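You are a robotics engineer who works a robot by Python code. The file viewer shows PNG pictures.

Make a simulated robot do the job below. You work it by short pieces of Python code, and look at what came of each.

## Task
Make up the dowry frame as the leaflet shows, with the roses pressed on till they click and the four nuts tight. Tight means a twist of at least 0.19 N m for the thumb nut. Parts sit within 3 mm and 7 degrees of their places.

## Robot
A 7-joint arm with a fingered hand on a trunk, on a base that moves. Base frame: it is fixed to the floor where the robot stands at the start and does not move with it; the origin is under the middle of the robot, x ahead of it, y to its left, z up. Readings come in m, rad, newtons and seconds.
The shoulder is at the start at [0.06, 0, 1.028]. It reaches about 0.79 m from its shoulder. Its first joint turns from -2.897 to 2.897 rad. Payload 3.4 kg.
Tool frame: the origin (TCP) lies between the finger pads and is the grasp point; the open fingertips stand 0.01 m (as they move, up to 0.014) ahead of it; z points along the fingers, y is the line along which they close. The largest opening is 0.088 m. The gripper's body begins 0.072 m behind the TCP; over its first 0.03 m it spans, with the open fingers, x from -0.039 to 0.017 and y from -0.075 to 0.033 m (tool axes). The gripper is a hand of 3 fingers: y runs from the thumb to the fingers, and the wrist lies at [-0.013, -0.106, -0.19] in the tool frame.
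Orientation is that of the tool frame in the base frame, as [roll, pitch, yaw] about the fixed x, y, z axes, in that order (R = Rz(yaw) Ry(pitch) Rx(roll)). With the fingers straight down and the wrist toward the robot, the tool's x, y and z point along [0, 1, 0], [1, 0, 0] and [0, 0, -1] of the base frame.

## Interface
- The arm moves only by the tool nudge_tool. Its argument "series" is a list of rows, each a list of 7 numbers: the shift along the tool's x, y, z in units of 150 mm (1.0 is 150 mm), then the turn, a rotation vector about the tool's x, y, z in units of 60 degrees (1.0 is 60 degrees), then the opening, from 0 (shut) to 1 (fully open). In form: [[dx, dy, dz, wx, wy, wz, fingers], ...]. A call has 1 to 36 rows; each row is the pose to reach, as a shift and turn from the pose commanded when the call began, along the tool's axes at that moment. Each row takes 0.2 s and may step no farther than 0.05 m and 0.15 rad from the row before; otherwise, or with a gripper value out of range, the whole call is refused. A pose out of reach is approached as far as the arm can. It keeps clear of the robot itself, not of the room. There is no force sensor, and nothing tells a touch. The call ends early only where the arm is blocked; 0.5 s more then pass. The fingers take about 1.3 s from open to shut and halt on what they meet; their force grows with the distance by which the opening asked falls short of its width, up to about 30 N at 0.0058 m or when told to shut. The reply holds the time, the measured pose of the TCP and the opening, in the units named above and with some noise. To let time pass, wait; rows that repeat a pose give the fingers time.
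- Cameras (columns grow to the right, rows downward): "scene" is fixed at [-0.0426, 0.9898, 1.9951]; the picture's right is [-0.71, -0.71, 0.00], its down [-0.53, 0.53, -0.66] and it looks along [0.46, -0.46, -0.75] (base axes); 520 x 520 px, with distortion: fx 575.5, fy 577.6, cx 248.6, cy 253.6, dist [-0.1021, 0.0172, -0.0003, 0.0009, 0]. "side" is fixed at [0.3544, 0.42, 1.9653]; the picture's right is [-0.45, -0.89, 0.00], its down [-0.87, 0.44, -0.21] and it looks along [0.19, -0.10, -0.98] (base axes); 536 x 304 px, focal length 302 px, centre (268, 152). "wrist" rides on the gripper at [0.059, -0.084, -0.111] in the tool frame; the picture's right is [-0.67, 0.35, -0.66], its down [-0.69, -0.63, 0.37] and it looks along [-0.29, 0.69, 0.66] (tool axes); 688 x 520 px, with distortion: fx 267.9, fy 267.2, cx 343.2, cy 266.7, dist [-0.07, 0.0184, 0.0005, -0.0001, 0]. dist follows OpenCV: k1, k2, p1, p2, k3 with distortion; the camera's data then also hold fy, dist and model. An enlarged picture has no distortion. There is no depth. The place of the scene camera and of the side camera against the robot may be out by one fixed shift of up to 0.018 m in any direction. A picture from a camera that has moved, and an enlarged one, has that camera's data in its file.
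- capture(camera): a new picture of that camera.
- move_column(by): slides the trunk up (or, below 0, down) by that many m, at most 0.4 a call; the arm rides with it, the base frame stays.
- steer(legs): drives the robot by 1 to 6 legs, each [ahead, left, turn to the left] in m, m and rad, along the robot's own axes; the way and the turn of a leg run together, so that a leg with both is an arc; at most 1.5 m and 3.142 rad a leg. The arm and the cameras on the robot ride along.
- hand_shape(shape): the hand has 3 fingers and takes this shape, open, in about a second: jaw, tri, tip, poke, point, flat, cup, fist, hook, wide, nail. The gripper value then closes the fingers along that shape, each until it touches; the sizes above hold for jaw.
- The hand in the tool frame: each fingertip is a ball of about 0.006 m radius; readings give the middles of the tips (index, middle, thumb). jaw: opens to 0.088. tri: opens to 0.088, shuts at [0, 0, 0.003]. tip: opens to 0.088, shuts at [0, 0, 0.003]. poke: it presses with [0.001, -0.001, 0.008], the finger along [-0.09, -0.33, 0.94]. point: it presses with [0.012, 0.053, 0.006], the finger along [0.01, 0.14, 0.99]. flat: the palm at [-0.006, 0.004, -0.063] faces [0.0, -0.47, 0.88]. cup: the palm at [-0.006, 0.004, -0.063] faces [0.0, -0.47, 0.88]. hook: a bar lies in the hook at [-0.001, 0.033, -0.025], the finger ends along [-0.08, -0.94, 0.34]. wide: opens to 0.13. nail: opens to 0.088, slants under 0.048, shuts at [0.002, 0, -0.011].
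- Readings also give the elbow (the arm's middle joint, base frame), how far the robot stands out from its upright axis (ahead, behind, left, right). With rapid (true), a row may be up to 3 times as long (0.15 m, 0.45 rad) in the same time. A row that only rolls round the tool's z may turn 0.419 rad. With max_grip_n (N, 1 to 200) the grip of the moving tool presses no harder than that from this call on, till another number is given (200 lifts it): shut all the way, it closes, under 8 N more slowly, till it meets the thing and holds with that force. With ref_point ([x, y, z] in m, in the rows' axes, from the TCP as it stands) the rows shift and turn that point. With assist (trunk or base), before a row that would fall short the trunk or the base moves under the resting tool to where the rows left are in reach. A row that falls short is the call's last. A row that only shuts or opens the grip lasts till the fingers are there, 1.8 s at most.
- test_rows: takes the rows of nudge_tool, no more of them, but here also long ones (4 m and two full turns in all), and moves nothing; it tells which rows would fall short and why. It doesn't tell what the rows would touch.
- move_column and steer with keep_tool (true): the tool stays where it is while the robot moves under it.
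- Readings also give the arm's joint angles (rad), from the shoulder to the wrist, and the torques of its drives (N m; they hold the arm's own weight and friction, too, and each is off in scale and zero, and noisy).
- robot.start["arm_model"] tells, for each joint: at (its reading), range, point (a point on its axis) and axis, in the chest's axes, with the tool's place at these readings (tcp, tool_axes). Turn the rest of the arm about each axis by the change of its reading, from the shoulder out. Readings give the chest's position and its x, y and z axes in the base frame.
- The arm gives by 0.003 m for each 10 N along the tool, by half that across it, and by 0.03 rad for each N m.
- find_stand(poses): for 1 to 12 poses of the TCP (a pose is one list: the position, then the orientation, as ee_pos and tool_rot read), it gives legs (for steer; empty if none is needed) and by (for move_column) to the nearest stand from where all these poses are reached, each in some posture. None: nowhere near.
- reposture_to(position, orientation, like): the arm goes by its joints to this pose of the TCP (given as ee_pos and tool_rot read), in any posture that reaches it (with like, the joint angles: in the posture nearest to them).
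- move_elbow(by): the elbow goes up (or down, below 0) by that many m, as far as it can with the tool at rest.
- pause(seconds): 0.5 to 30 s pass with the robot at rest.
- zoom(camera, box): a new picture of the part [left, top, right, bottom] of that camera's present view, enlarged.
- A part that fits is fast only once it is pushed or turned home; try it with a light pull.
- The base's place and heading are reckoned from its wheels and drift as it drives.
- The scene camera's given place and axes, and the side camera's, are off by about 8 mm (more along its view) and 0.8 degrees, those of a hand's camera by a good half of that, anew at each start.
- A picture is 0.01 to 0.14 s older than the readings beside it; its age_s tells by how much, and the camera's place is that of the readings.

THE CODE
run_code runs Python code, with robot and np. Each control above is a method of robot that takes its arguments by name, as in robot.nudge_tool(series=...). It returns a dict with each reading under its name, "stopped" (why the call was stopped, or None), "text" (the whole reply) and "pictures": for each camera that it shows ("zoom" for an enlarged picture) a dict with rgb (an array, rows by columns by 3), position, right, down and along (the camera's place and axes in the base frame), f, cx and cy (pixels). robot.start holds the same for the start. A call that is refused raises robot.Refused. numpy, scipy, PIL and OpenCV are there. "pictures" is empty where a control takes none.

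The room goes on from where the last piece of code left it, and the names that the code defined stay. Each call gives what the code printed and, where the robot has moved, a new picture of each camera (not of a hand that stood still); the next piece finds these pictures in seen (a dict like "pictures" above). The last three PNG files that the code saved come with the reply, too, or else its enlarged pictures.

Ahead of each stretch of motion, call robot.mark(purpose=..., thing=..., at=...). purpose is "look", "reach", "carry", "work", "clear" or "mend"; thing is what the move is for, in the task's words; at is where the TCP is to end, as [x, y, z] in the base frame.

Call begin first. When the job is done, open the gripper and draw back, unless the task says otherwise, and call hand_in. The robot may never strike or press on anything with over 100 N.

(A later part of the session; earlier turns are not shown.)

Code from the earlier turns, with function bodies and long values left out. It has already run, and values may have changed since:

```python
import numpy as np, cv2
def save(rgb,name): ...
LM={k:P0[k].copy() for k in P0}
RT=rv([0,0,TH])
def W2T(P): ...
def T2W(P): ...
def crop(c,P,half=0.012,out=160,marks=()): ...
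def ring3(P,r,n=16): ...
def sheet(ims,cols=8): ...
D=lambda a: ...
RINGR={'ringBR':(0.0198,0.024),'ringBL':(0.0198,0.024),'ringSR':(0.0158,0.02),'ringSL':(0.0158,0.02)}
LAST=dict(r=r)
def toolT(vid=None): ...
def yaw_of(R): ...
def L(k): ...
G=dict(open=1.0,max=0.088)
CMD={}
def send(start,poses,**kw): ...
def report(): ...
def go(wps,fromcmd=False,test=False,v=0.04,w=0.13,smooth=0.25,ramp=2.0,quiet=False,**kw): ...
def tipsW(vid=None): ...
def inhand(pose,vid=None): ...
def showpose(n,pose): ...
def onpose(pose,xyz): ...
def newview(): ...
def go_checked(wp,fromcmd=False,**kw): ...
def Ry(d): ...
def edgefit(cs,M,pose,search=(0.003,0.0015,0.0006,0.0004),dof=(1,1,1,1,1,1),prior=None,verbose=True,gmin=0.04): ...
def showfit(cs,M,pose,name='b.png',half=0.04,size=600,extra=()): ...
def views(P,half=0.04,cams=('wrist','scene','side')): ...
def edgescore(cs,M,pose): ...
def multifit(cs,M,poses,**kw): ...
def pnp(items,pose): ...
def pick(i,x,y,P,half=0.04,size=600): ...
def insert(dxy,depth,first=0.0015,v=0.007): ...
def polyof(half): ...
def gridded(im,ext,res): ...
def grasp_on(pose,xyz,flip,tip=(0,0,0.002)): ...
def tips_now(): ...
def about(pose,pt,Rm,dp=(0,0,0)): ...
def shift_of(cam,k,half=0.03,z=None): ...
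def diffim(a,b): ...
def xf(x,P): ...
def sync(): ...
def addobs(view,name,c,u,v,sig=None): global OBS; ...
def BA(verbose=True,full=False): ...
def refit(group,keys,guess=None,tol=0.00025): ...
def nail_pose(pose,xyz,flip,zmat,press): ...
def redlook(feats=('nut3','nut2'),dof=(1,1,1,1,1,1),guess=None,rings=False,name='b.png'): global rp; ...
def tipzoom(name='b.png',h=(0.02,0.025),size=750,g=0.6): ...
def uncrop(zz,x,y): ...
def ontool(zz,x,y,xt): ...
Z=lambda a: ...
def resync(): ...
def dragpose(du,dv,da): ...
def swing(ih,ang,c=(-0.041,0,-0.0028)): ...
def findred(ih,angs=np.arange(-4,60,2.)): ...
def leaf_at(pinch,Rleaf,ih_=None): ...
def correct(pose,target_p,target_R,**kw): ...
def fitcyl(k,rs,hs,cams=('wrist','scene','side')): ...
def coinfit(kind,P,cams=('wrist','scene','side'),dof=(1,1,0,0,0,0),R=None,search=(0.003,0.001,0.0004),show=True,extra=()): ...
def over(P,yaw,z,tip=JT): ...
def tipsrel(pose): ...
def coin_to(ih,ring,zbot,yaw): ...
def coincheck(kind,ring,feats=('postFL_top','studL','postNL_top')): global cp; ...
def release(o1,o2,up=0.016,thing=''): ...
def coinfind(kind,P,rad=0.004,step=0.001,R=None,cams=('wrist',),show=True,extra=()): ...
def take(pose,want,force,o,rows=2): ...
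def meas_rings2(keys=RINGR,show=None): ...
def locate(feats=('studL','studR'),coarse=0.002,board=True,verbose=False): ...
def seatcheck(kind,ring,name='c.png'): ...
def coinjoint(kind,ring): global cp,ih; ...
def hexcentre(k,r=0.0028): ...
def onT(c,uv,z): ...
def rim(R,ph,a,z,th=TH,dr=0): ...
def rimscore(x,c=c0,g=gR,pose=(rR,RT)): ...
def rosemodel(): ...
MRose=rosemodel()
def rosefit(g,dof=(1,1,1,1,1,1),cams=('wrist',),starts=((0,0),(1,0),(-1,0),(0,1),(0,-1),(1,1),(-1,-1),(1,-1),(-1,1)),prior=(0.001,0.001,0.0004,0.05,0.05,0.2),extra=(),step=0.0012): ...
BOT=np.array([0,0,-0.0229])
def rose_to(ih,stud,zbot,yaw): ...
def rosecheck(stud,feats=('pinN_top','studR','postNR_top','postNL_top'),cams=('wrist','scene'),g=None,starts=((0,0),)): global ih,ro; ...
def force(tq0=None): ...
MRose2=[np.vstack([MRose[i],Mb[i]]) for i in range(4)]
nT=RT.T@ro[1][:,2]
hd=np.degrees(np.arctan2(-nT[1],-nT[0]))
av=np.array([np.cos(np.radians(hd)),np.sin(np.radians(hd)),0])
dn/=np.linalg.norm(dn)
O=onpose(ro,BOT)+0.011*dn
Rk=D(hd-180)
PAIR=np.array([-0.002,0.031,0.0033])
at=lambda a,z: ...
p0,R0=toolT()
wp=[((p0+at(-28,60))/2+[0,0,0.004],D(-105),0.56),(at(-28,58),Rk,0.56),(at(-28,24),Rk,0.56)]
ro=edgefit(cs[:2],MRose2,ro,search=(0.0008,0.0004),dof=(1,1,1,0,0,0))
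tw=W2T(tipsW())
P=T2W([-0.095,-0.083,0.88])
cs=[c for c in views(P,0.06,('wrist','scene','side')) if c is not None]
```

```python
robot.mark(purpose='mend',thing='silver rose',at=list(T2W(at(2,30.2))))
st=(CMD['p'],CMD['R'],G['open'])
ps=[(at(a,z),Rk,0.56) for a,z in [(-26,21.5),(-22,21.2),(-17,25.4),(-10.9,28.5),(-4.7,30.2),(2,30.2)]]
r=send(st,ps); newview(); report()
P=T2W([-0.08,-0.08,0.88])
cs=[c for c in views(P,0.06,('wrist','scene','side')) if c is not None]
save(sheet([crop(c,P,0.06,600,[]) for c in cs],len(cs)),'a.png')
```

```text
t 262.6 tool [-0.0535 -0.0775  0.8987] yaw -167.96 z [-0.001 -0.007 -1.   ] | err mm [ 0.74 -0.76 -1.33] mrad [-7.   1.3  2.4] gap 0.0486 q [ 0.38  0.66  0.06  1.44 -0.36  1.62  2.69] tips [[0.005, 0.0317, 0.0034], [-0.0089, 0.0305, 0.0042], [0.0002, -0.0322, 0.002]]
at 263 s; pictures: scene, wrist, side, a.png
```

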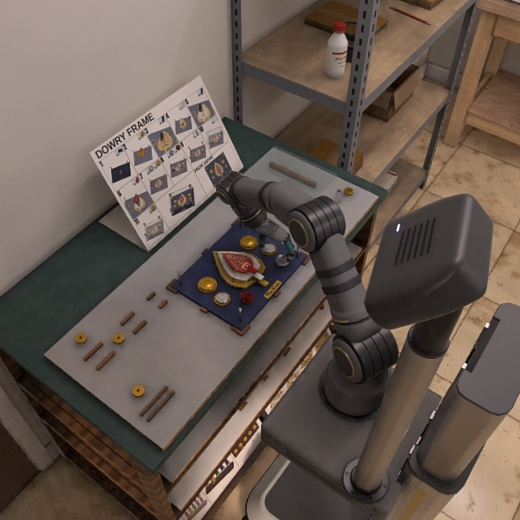

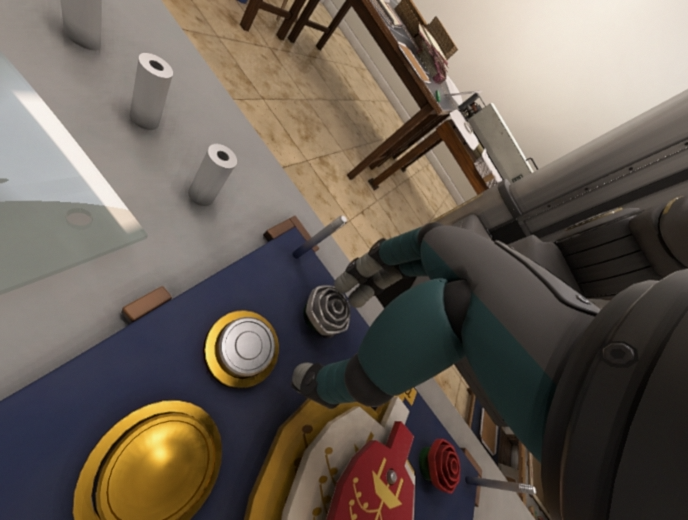

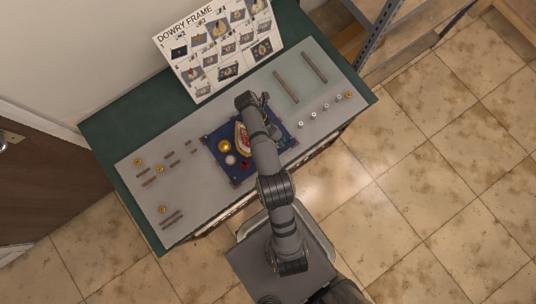

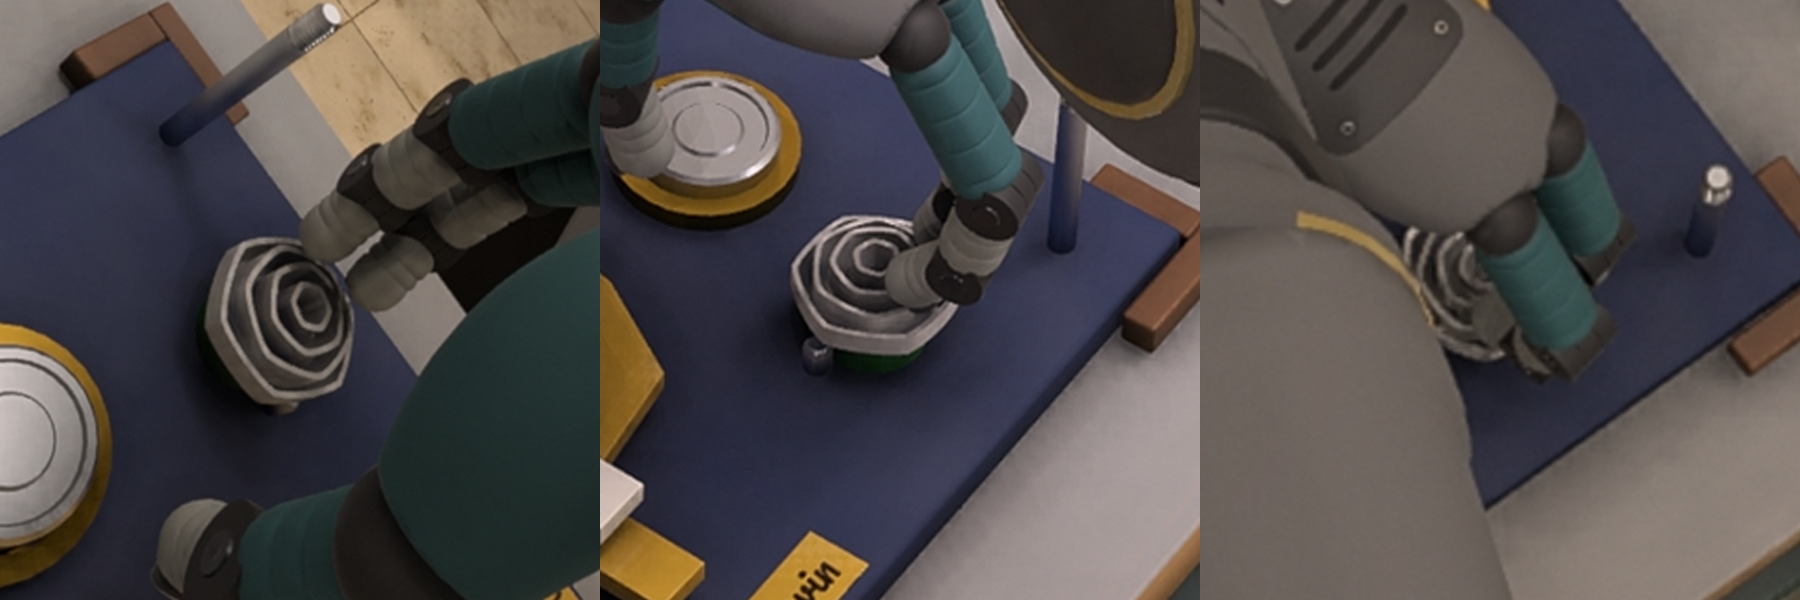

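```python
locate(('pinN_top','postNR_top','postNL_top'))
P=T2W([-0.077,-0.079,0.8887])
cs=[c for c in views(P-[0,0,0.008],0.025,('wrist','scene')) if c is not None]
best=[]
for yaw in range(0,360,10):
    for a in np.arange(-0.004,0.0041,0.001):
        for b in np.arange(-0.004,0.0041,0.001):
            g=(T2W([-0.077+a,-0.079+b,0.8887]),RT@Z(yaw))
            best.append((edgescore(cs,MRose,g).sum(),yaw,a,b))
best.sort(reverse=True); print(best[:8])
_,yaw,a,b=best[0]
ro=rosefit((T2W([-0.077+a,-0.079+b,0.8887]),RT@Z(yaw)),cams=('wrist','scene'),step=0.0006,extra=[(ring3(LM['studR'],0.003),(255,255,0))]); tipsrel(ro); print(L('studR'))
```

```text
t 262.6 tool [-0.0535 -0.0775  0.8994] yaw -167.9 z [-0.001 -0.007 -1.   ] | err mm [ 0.68 -0.75 -0.64] mrad [-6.9  0.6  3.4] gap 0.0486 q [ 0.38  0.66  0.06  1.44 -0.36  1.62  2.69] tips [[0.005, 0.0317, 0.0034], [-0.0089, 0.0305, 0.0042], [0.0002, -0.0322, 0.002]]
[(np.float64(1.26), 340, np.float64(0.003), np.float64(-0.001)), (np.float64(1.26), 280, np.float64(0.003), np.float64(-0.001)), (np.float64(1.26), 220, np.float64(0.003), np.float64(-0.001)), (np.float64(1.26), 160, np.float64(0.003), np.float64(-0.001)), (np.float64(1.26), 100, np.float64(0.003), np.float64(-0.001)), (np.float64(1.26), 40, np.float64(0.003), np.float64(-0.001)), (np.float64(1.22), 350, np.float64(0.003), np.float64(-0.001)), (np.float64(1.22), 290, np.float64(0.003), np.float64(-0.001))]
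scores [0.92 0.7 ] of [np.float64(1.61), np.float64(1.62), np.float64(1.62), np.float64(1.62), np.float64(1.62), np.float64(1.18), np.float64(1.61), np.float64(1.31), np.float64(1.48)]
rose [-0.0739 -0.08    0.8894] axis -19.75 normal [-0.002  0.001  1.   ]
tips rel (u,v,z) mm [[-9.5, -9.0, 6.7], [-11.3, 4.8, 5.8], [52.0, 9.0, 7.9]] radii [13.1 12.2 52.7] | centre in tool [-1.9  20.48 10.  ]
[-0.0702054  -0.06609894  0.87275789]
at 263 s; pictures: a.png, b.png
```

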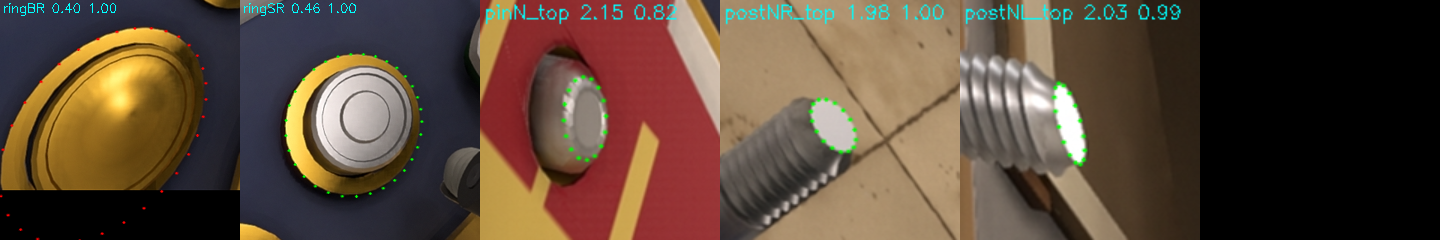

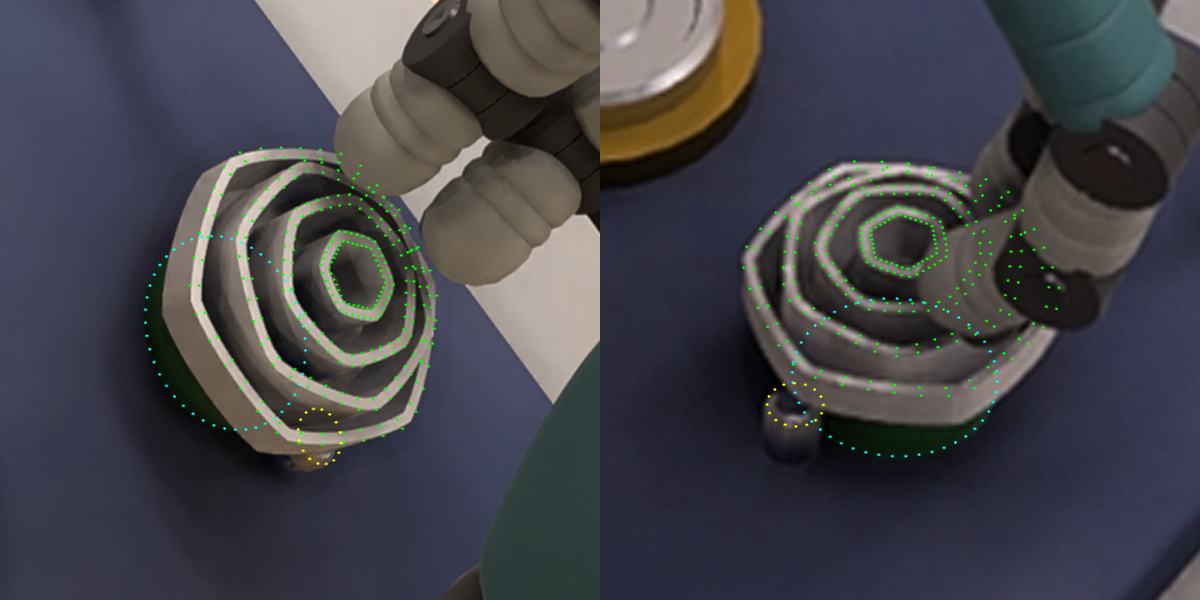

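```python
for M in (MRose,MRose2):
    Pm=M[0]; rr=np.hypot(Pm[:,0],Pm[:,1])
    for z in np.unique(Pm[:,2].round(4)):
        m=np.abs(Pm[:,2]-z)<6e-5
        print(round(z*1000,1),m.sum(),(rr[m].min()*1000).round(1),(rr[m].max()*1000).round(1),'corner angle',np.degrees(np.arctan2(*Pm[m][rr[m].argmax()][[1,0]]))%60)
    print()
print(CMD['p'],yaw_of(CMD['R']))
```

```text
-6.3 144 14.8 17.1 corner angle 46.14591559026164
-3.3 144 11.4 13.5 corner angle 16.145915590261623
-1.5 144 7.6 9.5 corner angle 56.14591559026158
-0.4 144 3.3 4.9 corner angle 31.14591559026165

-22.7 60 11.0 11.0 corner angle 5.999999999999986
-6.3 144 14.8 17.1 corner angle 46.14591559026164
-3.3 144 11.4 13.5 corner angle 16.145915590261623
-1.5 144 7.6 9.5 corner angle 56.14591559026158
-0.4 144 3.3 4.9 corner angle 31.14591559026165

[-0.05419895 -0.07672862  0.9       ] -168.09517891365635
at 263 s; pictures: none, as the robot has not moved
```

```python
print({k:L(k).round(4) for k in LM if k.startswith('ring')},RINGR)
for yw in(-183.6,-180,-176):
    R=D(yw); pg=W2T(ro[0])-R@np.array([-0.002,-0.0005,-0.004])
    ps=go([(pg+[0,0,0.014],R,0.52),(pg+[0,0,0.004],R,0.52)],fromcmd=True,test=True,v=0.02)
print(robot.start['arm_model'])
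```

```text
{'ringBR': array([ 0.0359, -0.0859,  0.8711]), 'ringSR': array([-0.0201, -0.0979,  0.871 ]), 'ringBL': array([0.036, 0.086, 0.871]), 'ringSL': array([-0.0201,  0.098 ,  0.8709])} {'ringBR': (0.0198, 0.024), 'ringBL': (0.0198, 0.024), 'ringSR': (0.0158, 0.02), 'ringSL': (0.0158, 0.02)}
4 every row is in reach
fingertips at the last pose, as now bent (base frame): [[0.536, 0.265, 0.884], [0.534, 0.279, 0.883], [0.598, 0.276, 0.885]]
3 every row is in reach
fingertips at the last pose, as now bent (base frame): [[0.536, 0.263, 0.884], [0.534, 0.277, 0.883], [0.598, 0.278, 0.885]]
3 every row is in reach
fingertips at the last pose, as now bent (base frame): [[0.537, 0.261, 0.884], [0.534, 0.274, 0.883], [0.597, 0.28, 0.885]]
{'at': [-0.30456, 0.00506, -0.5058, 1.72369, 0.17383, 0.78487, -0.28362], 'range': [[-2.86234, 2.86234], [-1.46608, 2.05949], [-2.56563, 2.56563], [0.03491, 2.56563], [-2.86234, 2.86234], [-2.00713, 2.00713], [-3.00197, 3.00197]], 'point': [[0.0603, -0.0004, -0.1532], [0.0604, -0.0005, 0.0003], [0.0608, -0.0004, 0.0784], [0.0953, -0.007, 0.2605], [0.1968, -0.0277, 0.2787], [0.4012, -0.0695, 0.2456], [0.4433, -0.0695, 0.1896]], 'axis': [[-0.0004, 0.0005, -1.0], [-0.2999, 0.954, 0.0006], [0.0052, 0.001, 1.0], [0.1999, 0.9798, -0.0021], [0.9676, -0.1977, -0.1571], [0.2236, 0.9599, 0.1689], [0.6015, 0.0004, -0.7988]], 'slides': [False, False, False, False, False, False, False], 'tcp': [0.507, -0.0567, 0.0557], 'tool_axes': [[0.0, 1.0, 0.0005], [1.0, 0.0, -0.0003], [-0.0003, 0.0005, -1.0]]}
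at 263 s; pictures: scene, wrist, side
```

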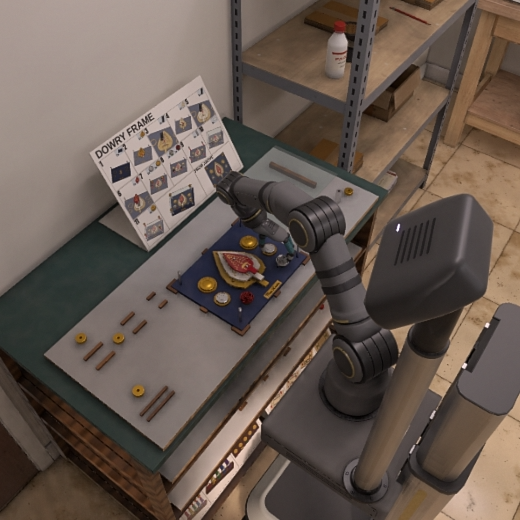

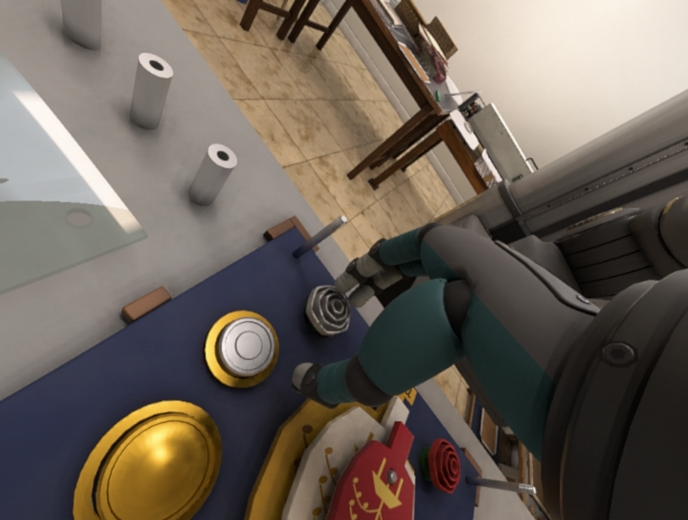

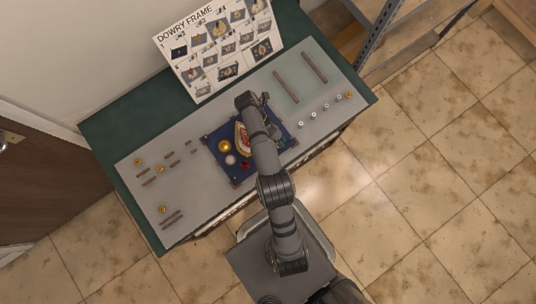

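```python
R=D(-181); pg=W2T(ro[0])-R@np.array([-0.002,-0.0005,-0.004])
robot.mark(purpose='mend',thing='silver rose',at=list(T2W(pg)))
go([(pg+[0,0,0.0155],R,0.52),(pg+[0,0,0.003],R,0.52)],fromcmd=True,v=0.012,w=0.09,smooth=0.1,quiet=True)
locate(('pinN_top','postNR_top','postNL_top'))
ro=rosefit(ro,cams=('wrist','scene'),starts=((0,0),(1,0),(-1,0),(0,1),(0,-1)),step=0.0006); tipsrel(ro)
```

```text
t 264.1 tool [-0.0748 -0.0831  0.8888] yaw 179.1 z [-0.004 -0.002 -1.   ] | err mm [-0.33 -1.08  0.39] mrad [-2.   4.1  1.8] gap 0.0459 q [ 0.46  0.66  0.06  1.47 -0.27  1.62  2.82] tips [[0.0042, 0.0288, 0.0028], [-0.0089, 0.0297, 0.0038], [0.0003, -0.0295, 0.0019]]
scores [0.94 0.94] of [np.float64(1.88), np.float64(1.88), np.float64(1.88), np.float64(1.88), np.float64(1.88)]
rose [-0.074  -0.08    0.8894] axis -19.05 normal [-0.001  0.001  1.   ]
tips rel (u,v,z) mm [[-29.6, -6.9, -3.3], [-30.3, 6.2, -4.3], [28.7, -3.9, -2.6]] radii [30.4 31.  29. ] | centre in tool [-3.12 -0.73 -0.59]
at 264 s; pictures: scene, wrist, side, a.png, b.png
```

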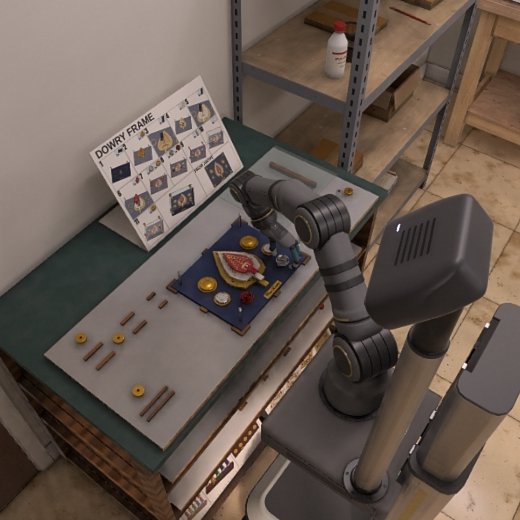

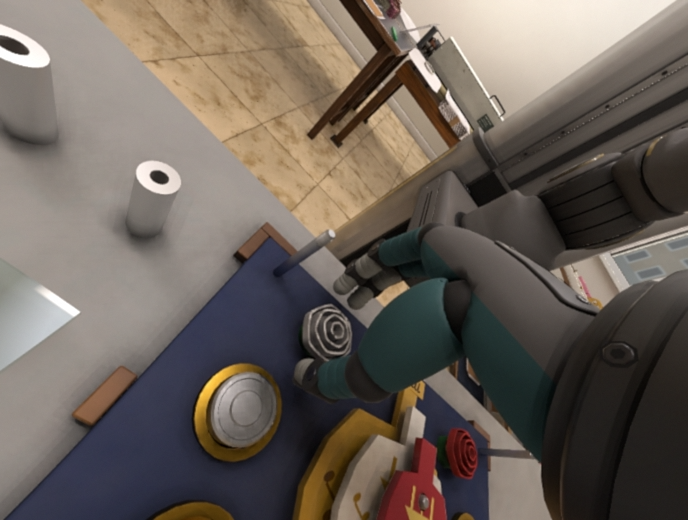

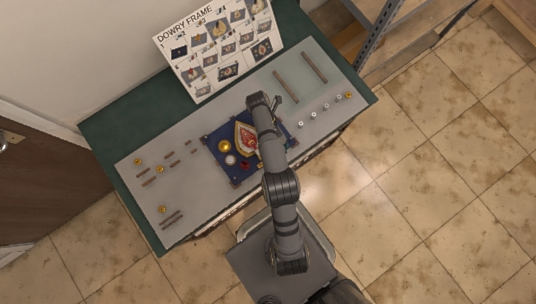

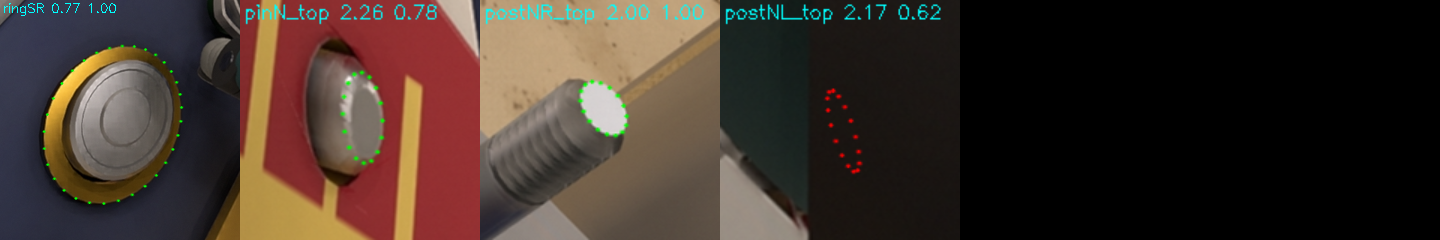

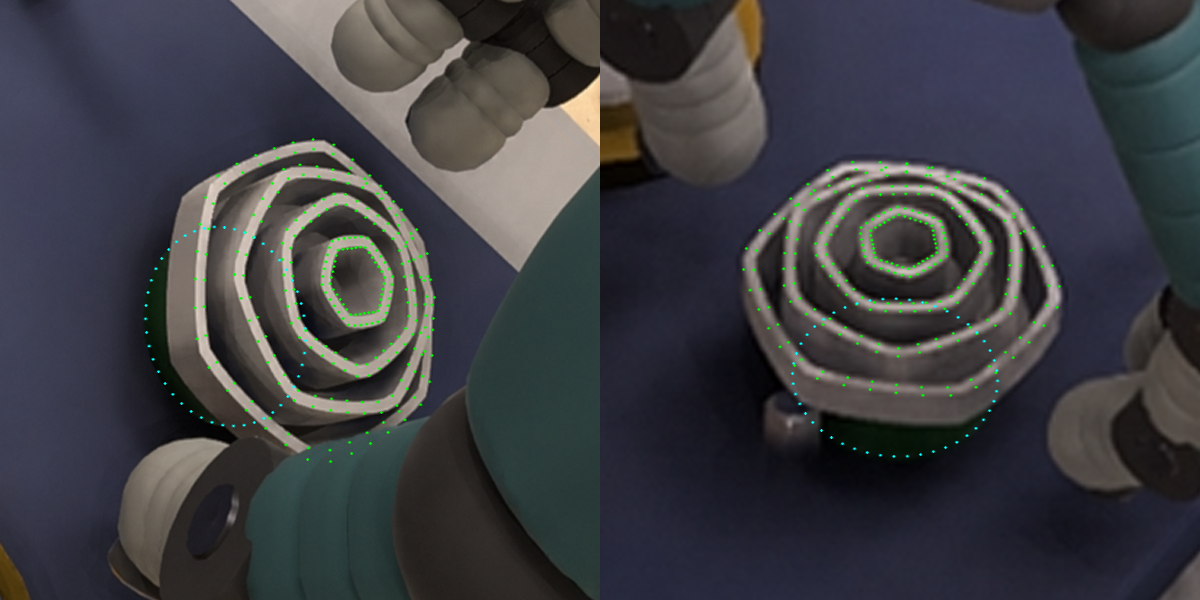

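```python
take(ro,(-0.0025,-0.0005,-0.0045),4,0.50); report()
ro=rosefit(ro,cams=('wrist','scene'),starts=((0,0),(1,0),(-1,0),(0,1),(0,-1)),step=0.0006); tipsrel(ro); ih=inhand(ro)
```

```text
move [ 0.2  0.6 -3.9]
t 266.2 tool [-0.0742 -0.0827  0.8845] yaw 179.12 z [-0.005 -0.003 -1.   ] | err mm [ 0.05 -1.33  0.06] mrad [-3.   4.9  2.1] gap 0.0267 q [ 0.45  0.67  0.06  1.47 -0.27  1.62  2.82] tips [[0.0054, 0.0172, 0.0032], [-0.009, 0.0178, 0.0037], [-0.0007, -0.0223, 0.0022]]
scores [0.8 0.9] of [np.float64(1.26), np.float64(1.7), np.float64(1.25), np.float64(1.68), np.float64(1.25)]
rose [-0.0731 -0.0792  0.8893] axis -17.01 normal [-0.007  0.007  1.   ]
tips rel (u,v,z) mm [[-18.4, -8.7, -7.9], [-18.8, 5.8, -8.4], [21.2, -3.2, -7.1]] radii [20.3 19.6 21.5] | centre in tool [-3.51 -1.   -4.81]
at 266 s; pictures: scene, wrist, side, b.png
```

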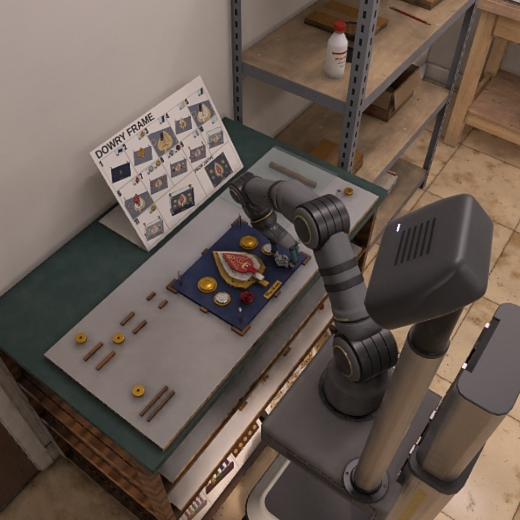

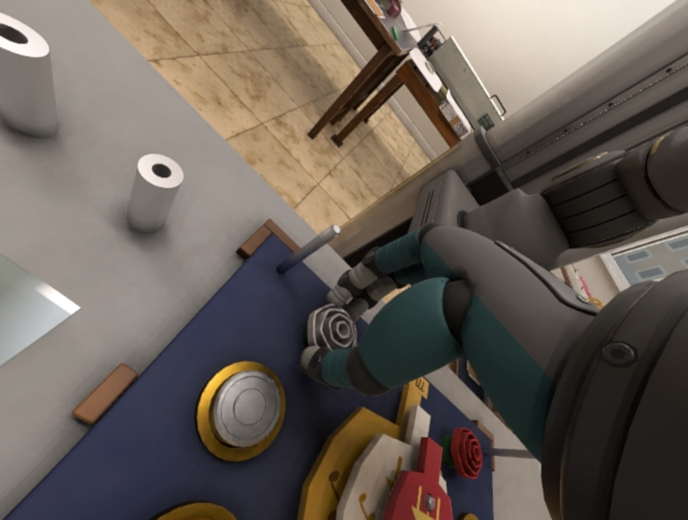

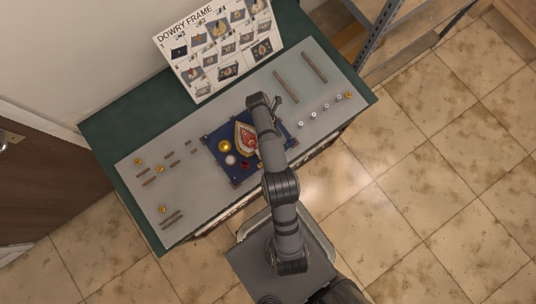

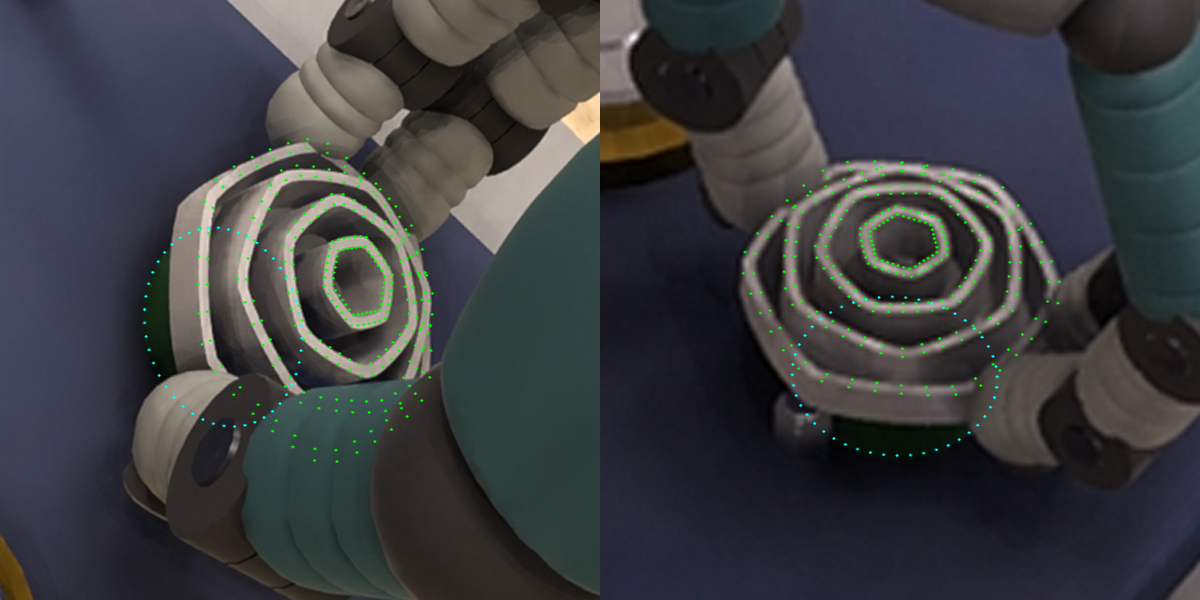

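```python
p,R=toolT(); d=L('studR')-onpose(ro,BOT); print(d)
pt=CMD['p']+np.r_[d[:2],d[2]+0.0022]
robot.mark(purpose='mend',thing='silver rose',at=list(T2W(pt-[0,0,0.009])))
go([(CMD['p']+[0,0,0.0105],CMD['R'],None),(pt+[0,0,0.001],CMD['R'],None),(pt,CMD['R'],None)],fromcmd=True,v=0.008,smooth=0.1,quiet=True)
d=rosecheck('studR',('pinN_top','postNR_top','studR'),starts=((0,0),(0.5,0),(-0.5,0),(0,0.5),(0,-0.5)))
```

```text
[0.00276894 0.01324458 0.00632904]
t 267.6 tool [-0.0716 -0.0695  0.8942] yaw 179.16 z [-0.003 -0.003 -1.   ] | err mm [-0.09 -1.35  1.18] mrad [-2.9  3.   2.8] gap 0.0267 q [ 0.43  0.65  0.06  1.48 -0.26  1.64  2.85] tips [[0.0054, 0.0172, 0.0032], [-0.0087, 0.0176, 0.0033], [-0.0007, -0.0223, 0.0022]]
scores [0.83 0.9 ] of [np.float64(1.73), np.float64(1.5), np.float64(1.25), np.float64(1.73), np.float64(1.29)]
rose [-0.0705 -0.0654  0.8986] axis -15.93 normal [-0.005  0.015  1.   ]
tips rel (u,v,z) mm [[-18.4, -9.3, -7.6], [-18.6, 4.8, -7.7], [21.2, -3.7, -6.7]] radii [20.6 19.2 21.5] | centre in tool [-4.12 -1.05 -4.44]
base - stud [-0.15  0.39  2.94] base above board 10.11
at 268 s; pictures: scene, wrist, side, a.png, b.png
```

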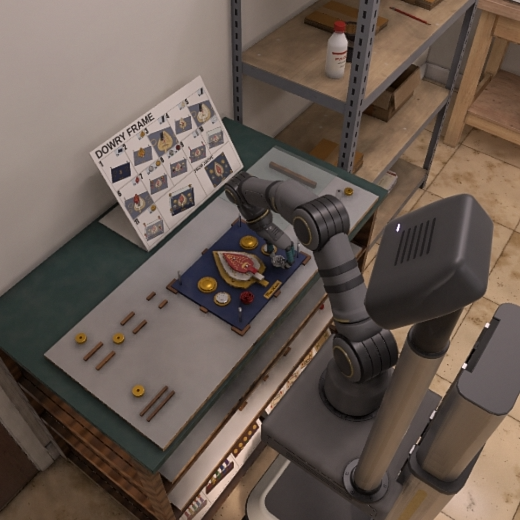

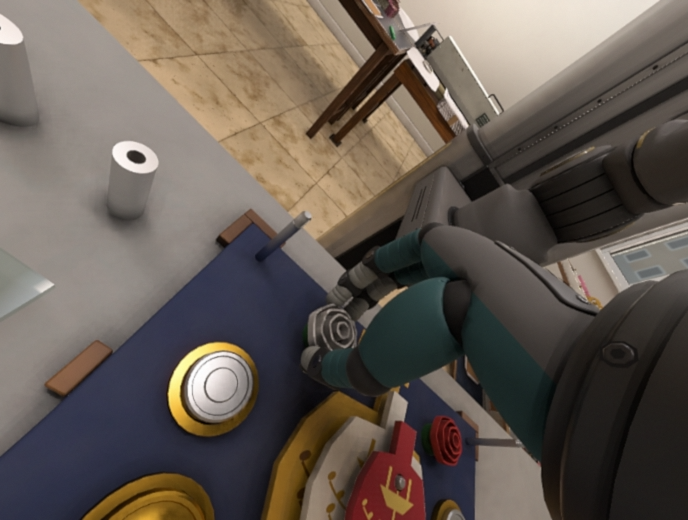

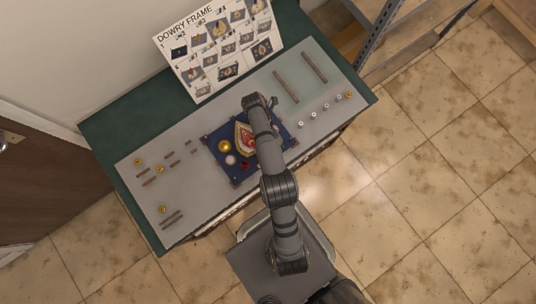

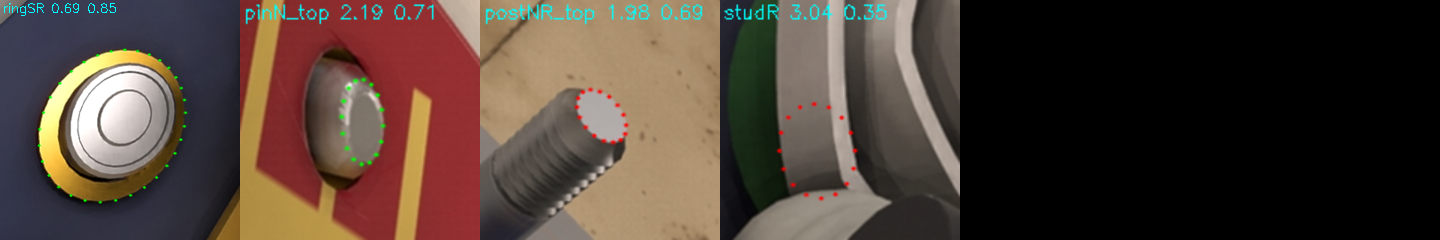

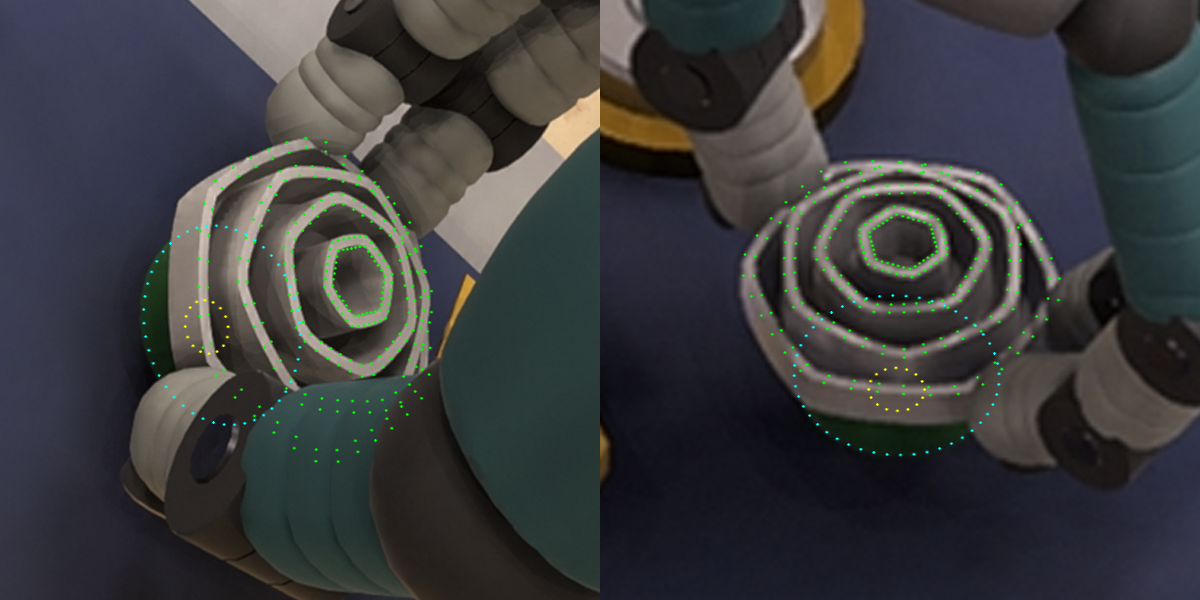

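```python
tq0=np.array(LAST['r']['joint torques'])
robot.mark(purpose='work',thing='silver rose',at=list(T2W(CMD['p']-[0,0,0.0098])))
insert([0,-0.0002],0.0098,v=0.004)
d=rosecheck('studR',('pinN_top','postNR_top'),starts=((0,0),(0.5,0),(-0.5,0),(0,0.5),(0,-0.5))); force(tq0)
```

```text
t 269.2 tool [-0.0715 -0.0694  0.8841] yaw 179.09 z [-0.004 -0.004 -1.   ] | err mm [ 0.04 -1.1   0.88] mrad [-3.6  4.2  1.6] gap 0.027 q [ 0.43  0.66  0.06  1.48 -0.26  1.61  2.85] tips [[0.0054, 0.0172, 0.0032], [-0.0087, 0.0176, 0.0033], [-0.0007, -0.0223, 0.0022]]
scores [0.84 0.9 ] of [np.float64(1.59), np.float64(1.41), np.float64(1.58), np.float64(1.59), np.float64(1.74)]
rose [-0.07   -0.0659  0.8895] axis -15.89 normal [-0.    -0.001  1.   ]
tips rel (u,v,z) mm [[-18.7, -8.7, -8.5], [-18.9, 5.4, -8.7], [20.9, -3.2, -7.7]] radii [20.6 19.7 21.1] | centre in tool [-3.55 -1.35 -5.45]
base - stud [ 0.18  0.23 -6.15] base above board 1.02
force on tool [ 0.3 -0.   3.1] moment [-0.15 -0.04  0.02] dtq [ 0.13  1.34  0.15  0.74  0.24 -0.17 -0.1 ]
at 269 s; pictures: scene, wrist, side, a.png, b.png
```

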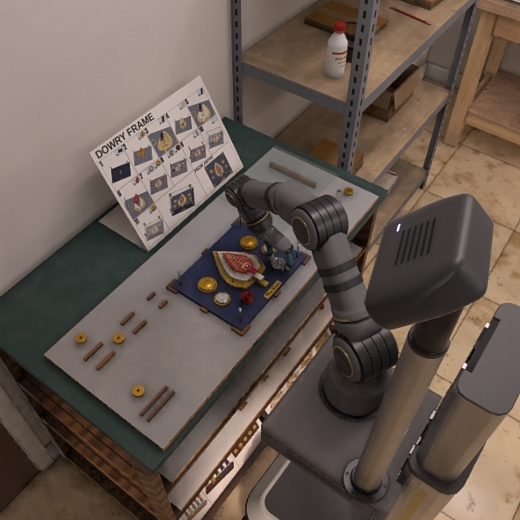

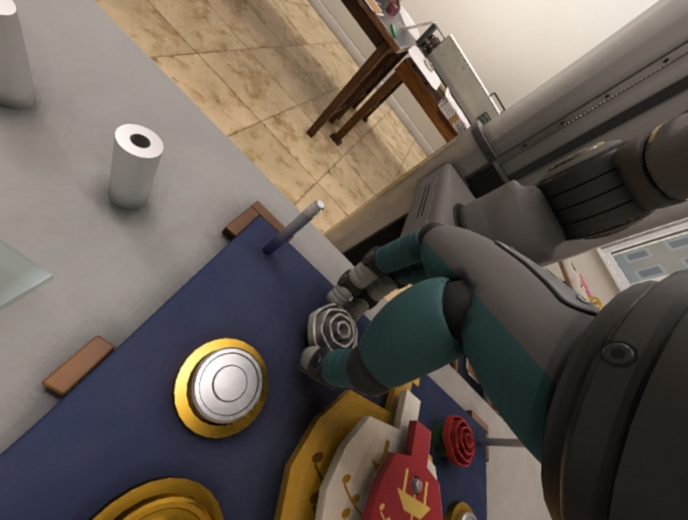

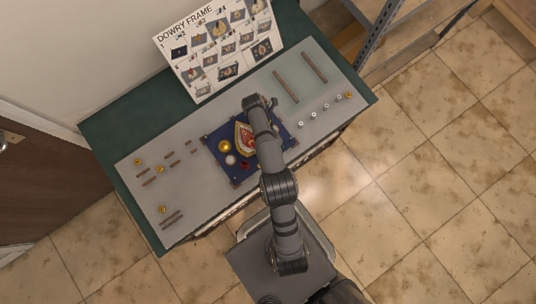

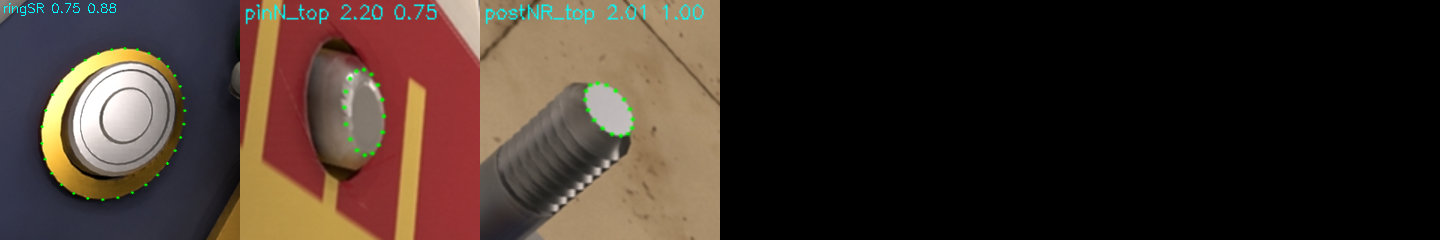

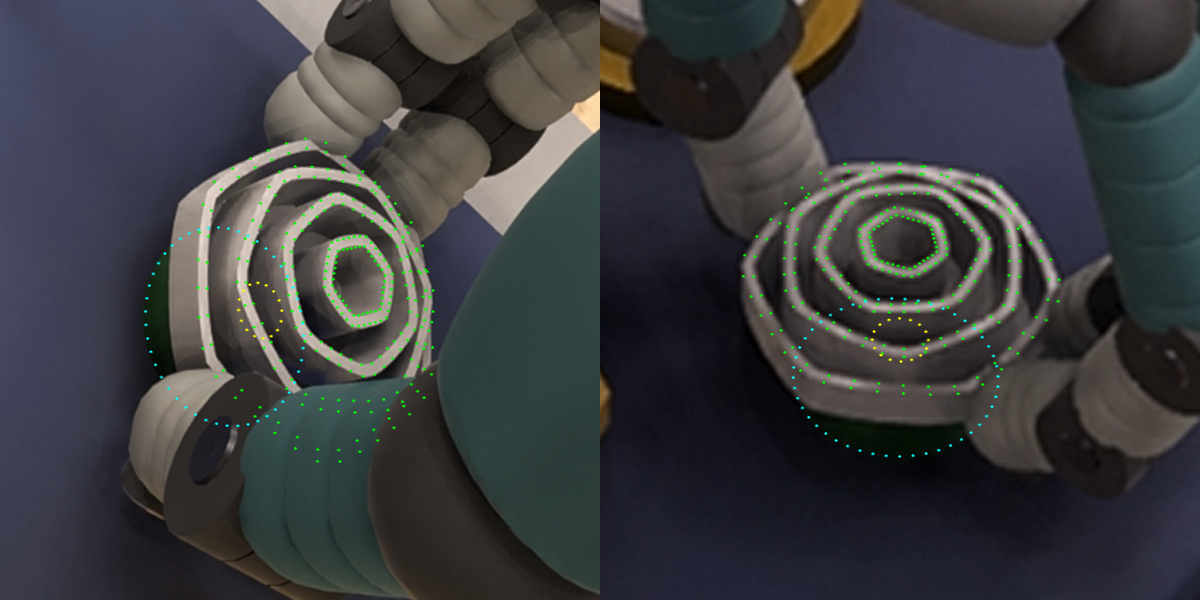

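```python
R0=CMD['R']; p0=CMD['p'].copy(); p,R=toolT()
dxy=R@(R.T@(W2T(ro[0])-p)-np.array([-0.002,0.0012,0])); dxy[2]=0; print(dxy)
pc=p0+dxy; zc=lambda z:np.r_[pc[:2],z]
robot.mark(purpose='work',thing='silver rose',at=list(T2W(zc(0.896))))
send((p0,R0,0.0),[(p0+[0,0,0.0008],R0,0.42),(np.r_[(p0+dxy*0.3)[:2],0.892],R0,0.42),(zc(0.9005),R0,0.36),(zc(0.9005),R0,0.0)],max_grip_n=12); newview()
locate(('pinN_top','postNR_top')); ro=rosefit(ro,cams=('wrist','scene'),starts=((0,0),(0.5,0),(-0.5,0),(0,0.5),(0,-0.5))); tipsrel(ro); tq0=np.array(LAST['r']['joint torques'])
```

```text
[0.00259702 0.00152887 0.        ]
t 273.1 tool [-0.069  -0.0679  0.9005] yaw 179.15 z [-0.004 -0.001 -1.   ] | err mm [-0.08 -1.07  0.  ] mrad [-1.3  3.6  2.7] gap 0.0 q [ 0.42  0.64  0.06  1.46 -0.25  1.66  2.84] tips [[0.0053, 0.0036, 0.0037], [-0.0086, 0.0023, 0.0029], [-0.0002, -0.0058, 0.003]]
scores [0.39 0.43] of [np.float64(0.82), np.float64(0.8), np.float64(0.82), np.float64(0.82), np.float64(0.81)]
rose [-0.07   -0.0659  0.8896] axis -14.57 normal [ 0.014 -0.036  0.999]
tips rel (u,v,z) mm [[-2.7, -7.2, 7.2], [-1.2, 6.6, 8.0], [6.8, -1.9, 7.9]] radii [7.7 6.7 7.1] | centre in tool [-1.99  1.01 10.89]
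at 273 s; pictures: scene, wrist, side, a.png, b.png
```

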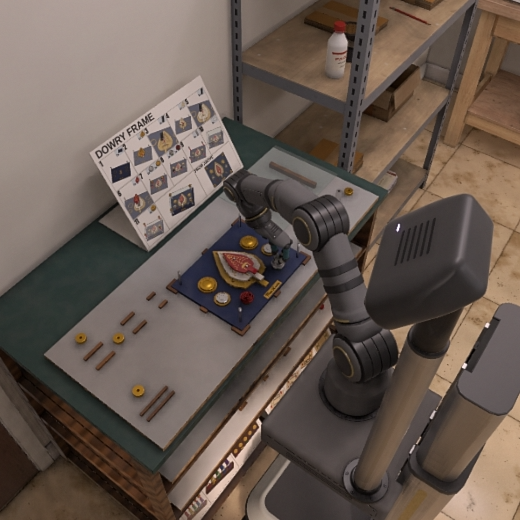

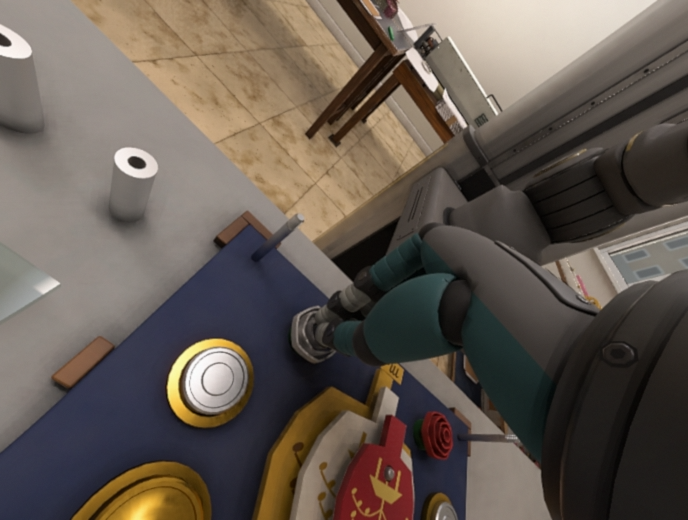

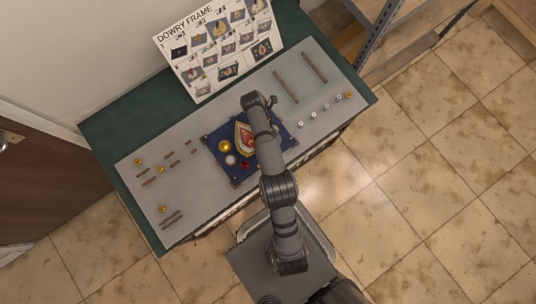

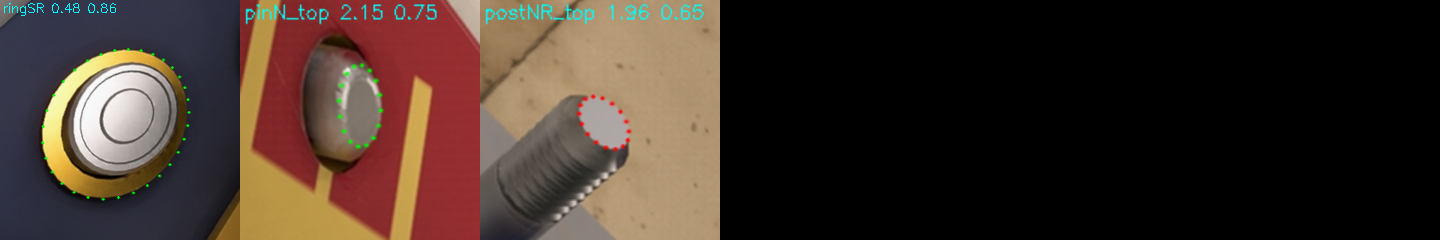

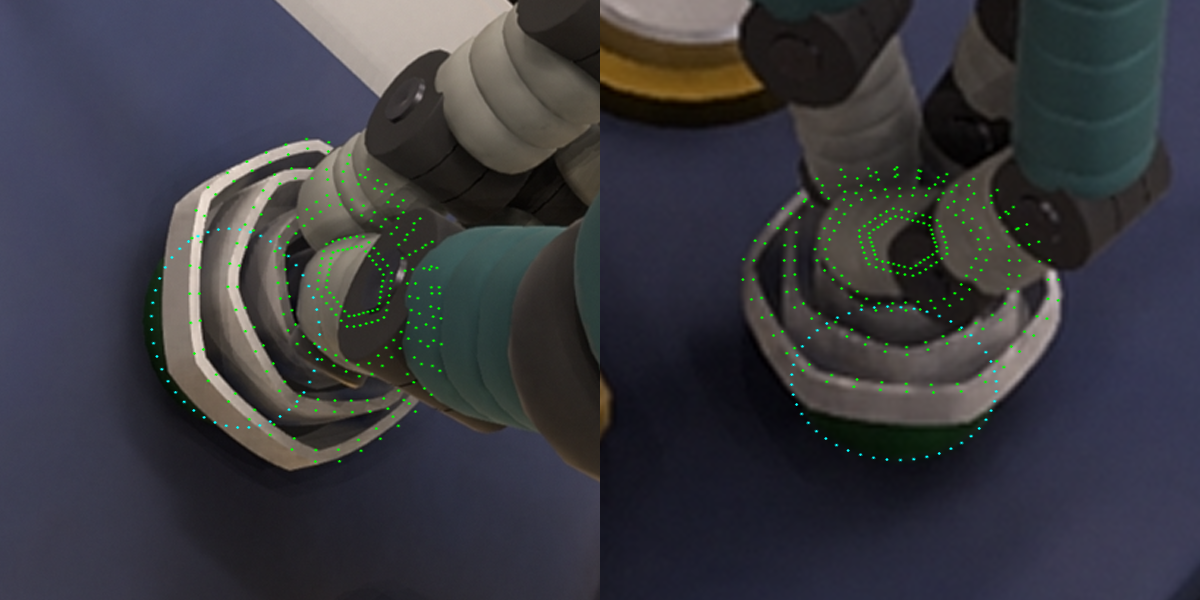

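```python
p0=CMD['p'].copy()
send((p0,R0,0.0),[(zc(z),R0,0.0) for z in (0.898,0.8955,0.8935,0.892)]); newview(); report(); force(tq0)
ro2=rosefit(ro,cams=('wrist','scene'),starts=((0,0),),prior=(0.0003,0.0003,0.001,0.01,0.01,0.1)); tipsrel(ro2)
```

```text
t 274.3 tool [-0.0694 -0.0667  0.899 ] yaw 179.01 z [-0.004 -0.007 -1.   ] | err mm [-0.53  0.06  7.01] mrad [-7.   3.5  0.2] gap 0.0 q [ 0.42  0.65  0.06  1.46 -0.25  1.65  2.85] tips [[0.005, 0.0006, 0.0036], [-0.0094, 0.0, 0.0016], [-0.0011, -0.0034, 0.0013]]
force on tool [-0.2 -0.5 20.3] moment [ 0.14  0.28 -0.09] dtq [-0.4   7.24  0.56  3.61  0.89 -2.36 -0.17]
scores [0.34 0.37] of [np.float64(0.71)]
rose [-0.07   -0.0659  0.8895] axis -16.42 normal [ 0.018 -0.013  1.   ]
tips rel (u,v,z) mm [[-0.2, -5.8, 5.9], [0.7, 8.6, 7.8], [3.9, 0.2, 8.1]] radii [5.8 8.6 3.9] | centre in tool [-0.86  0.51  9.46]
at 274 s; pictures: scene, wrist, side, b.png
```

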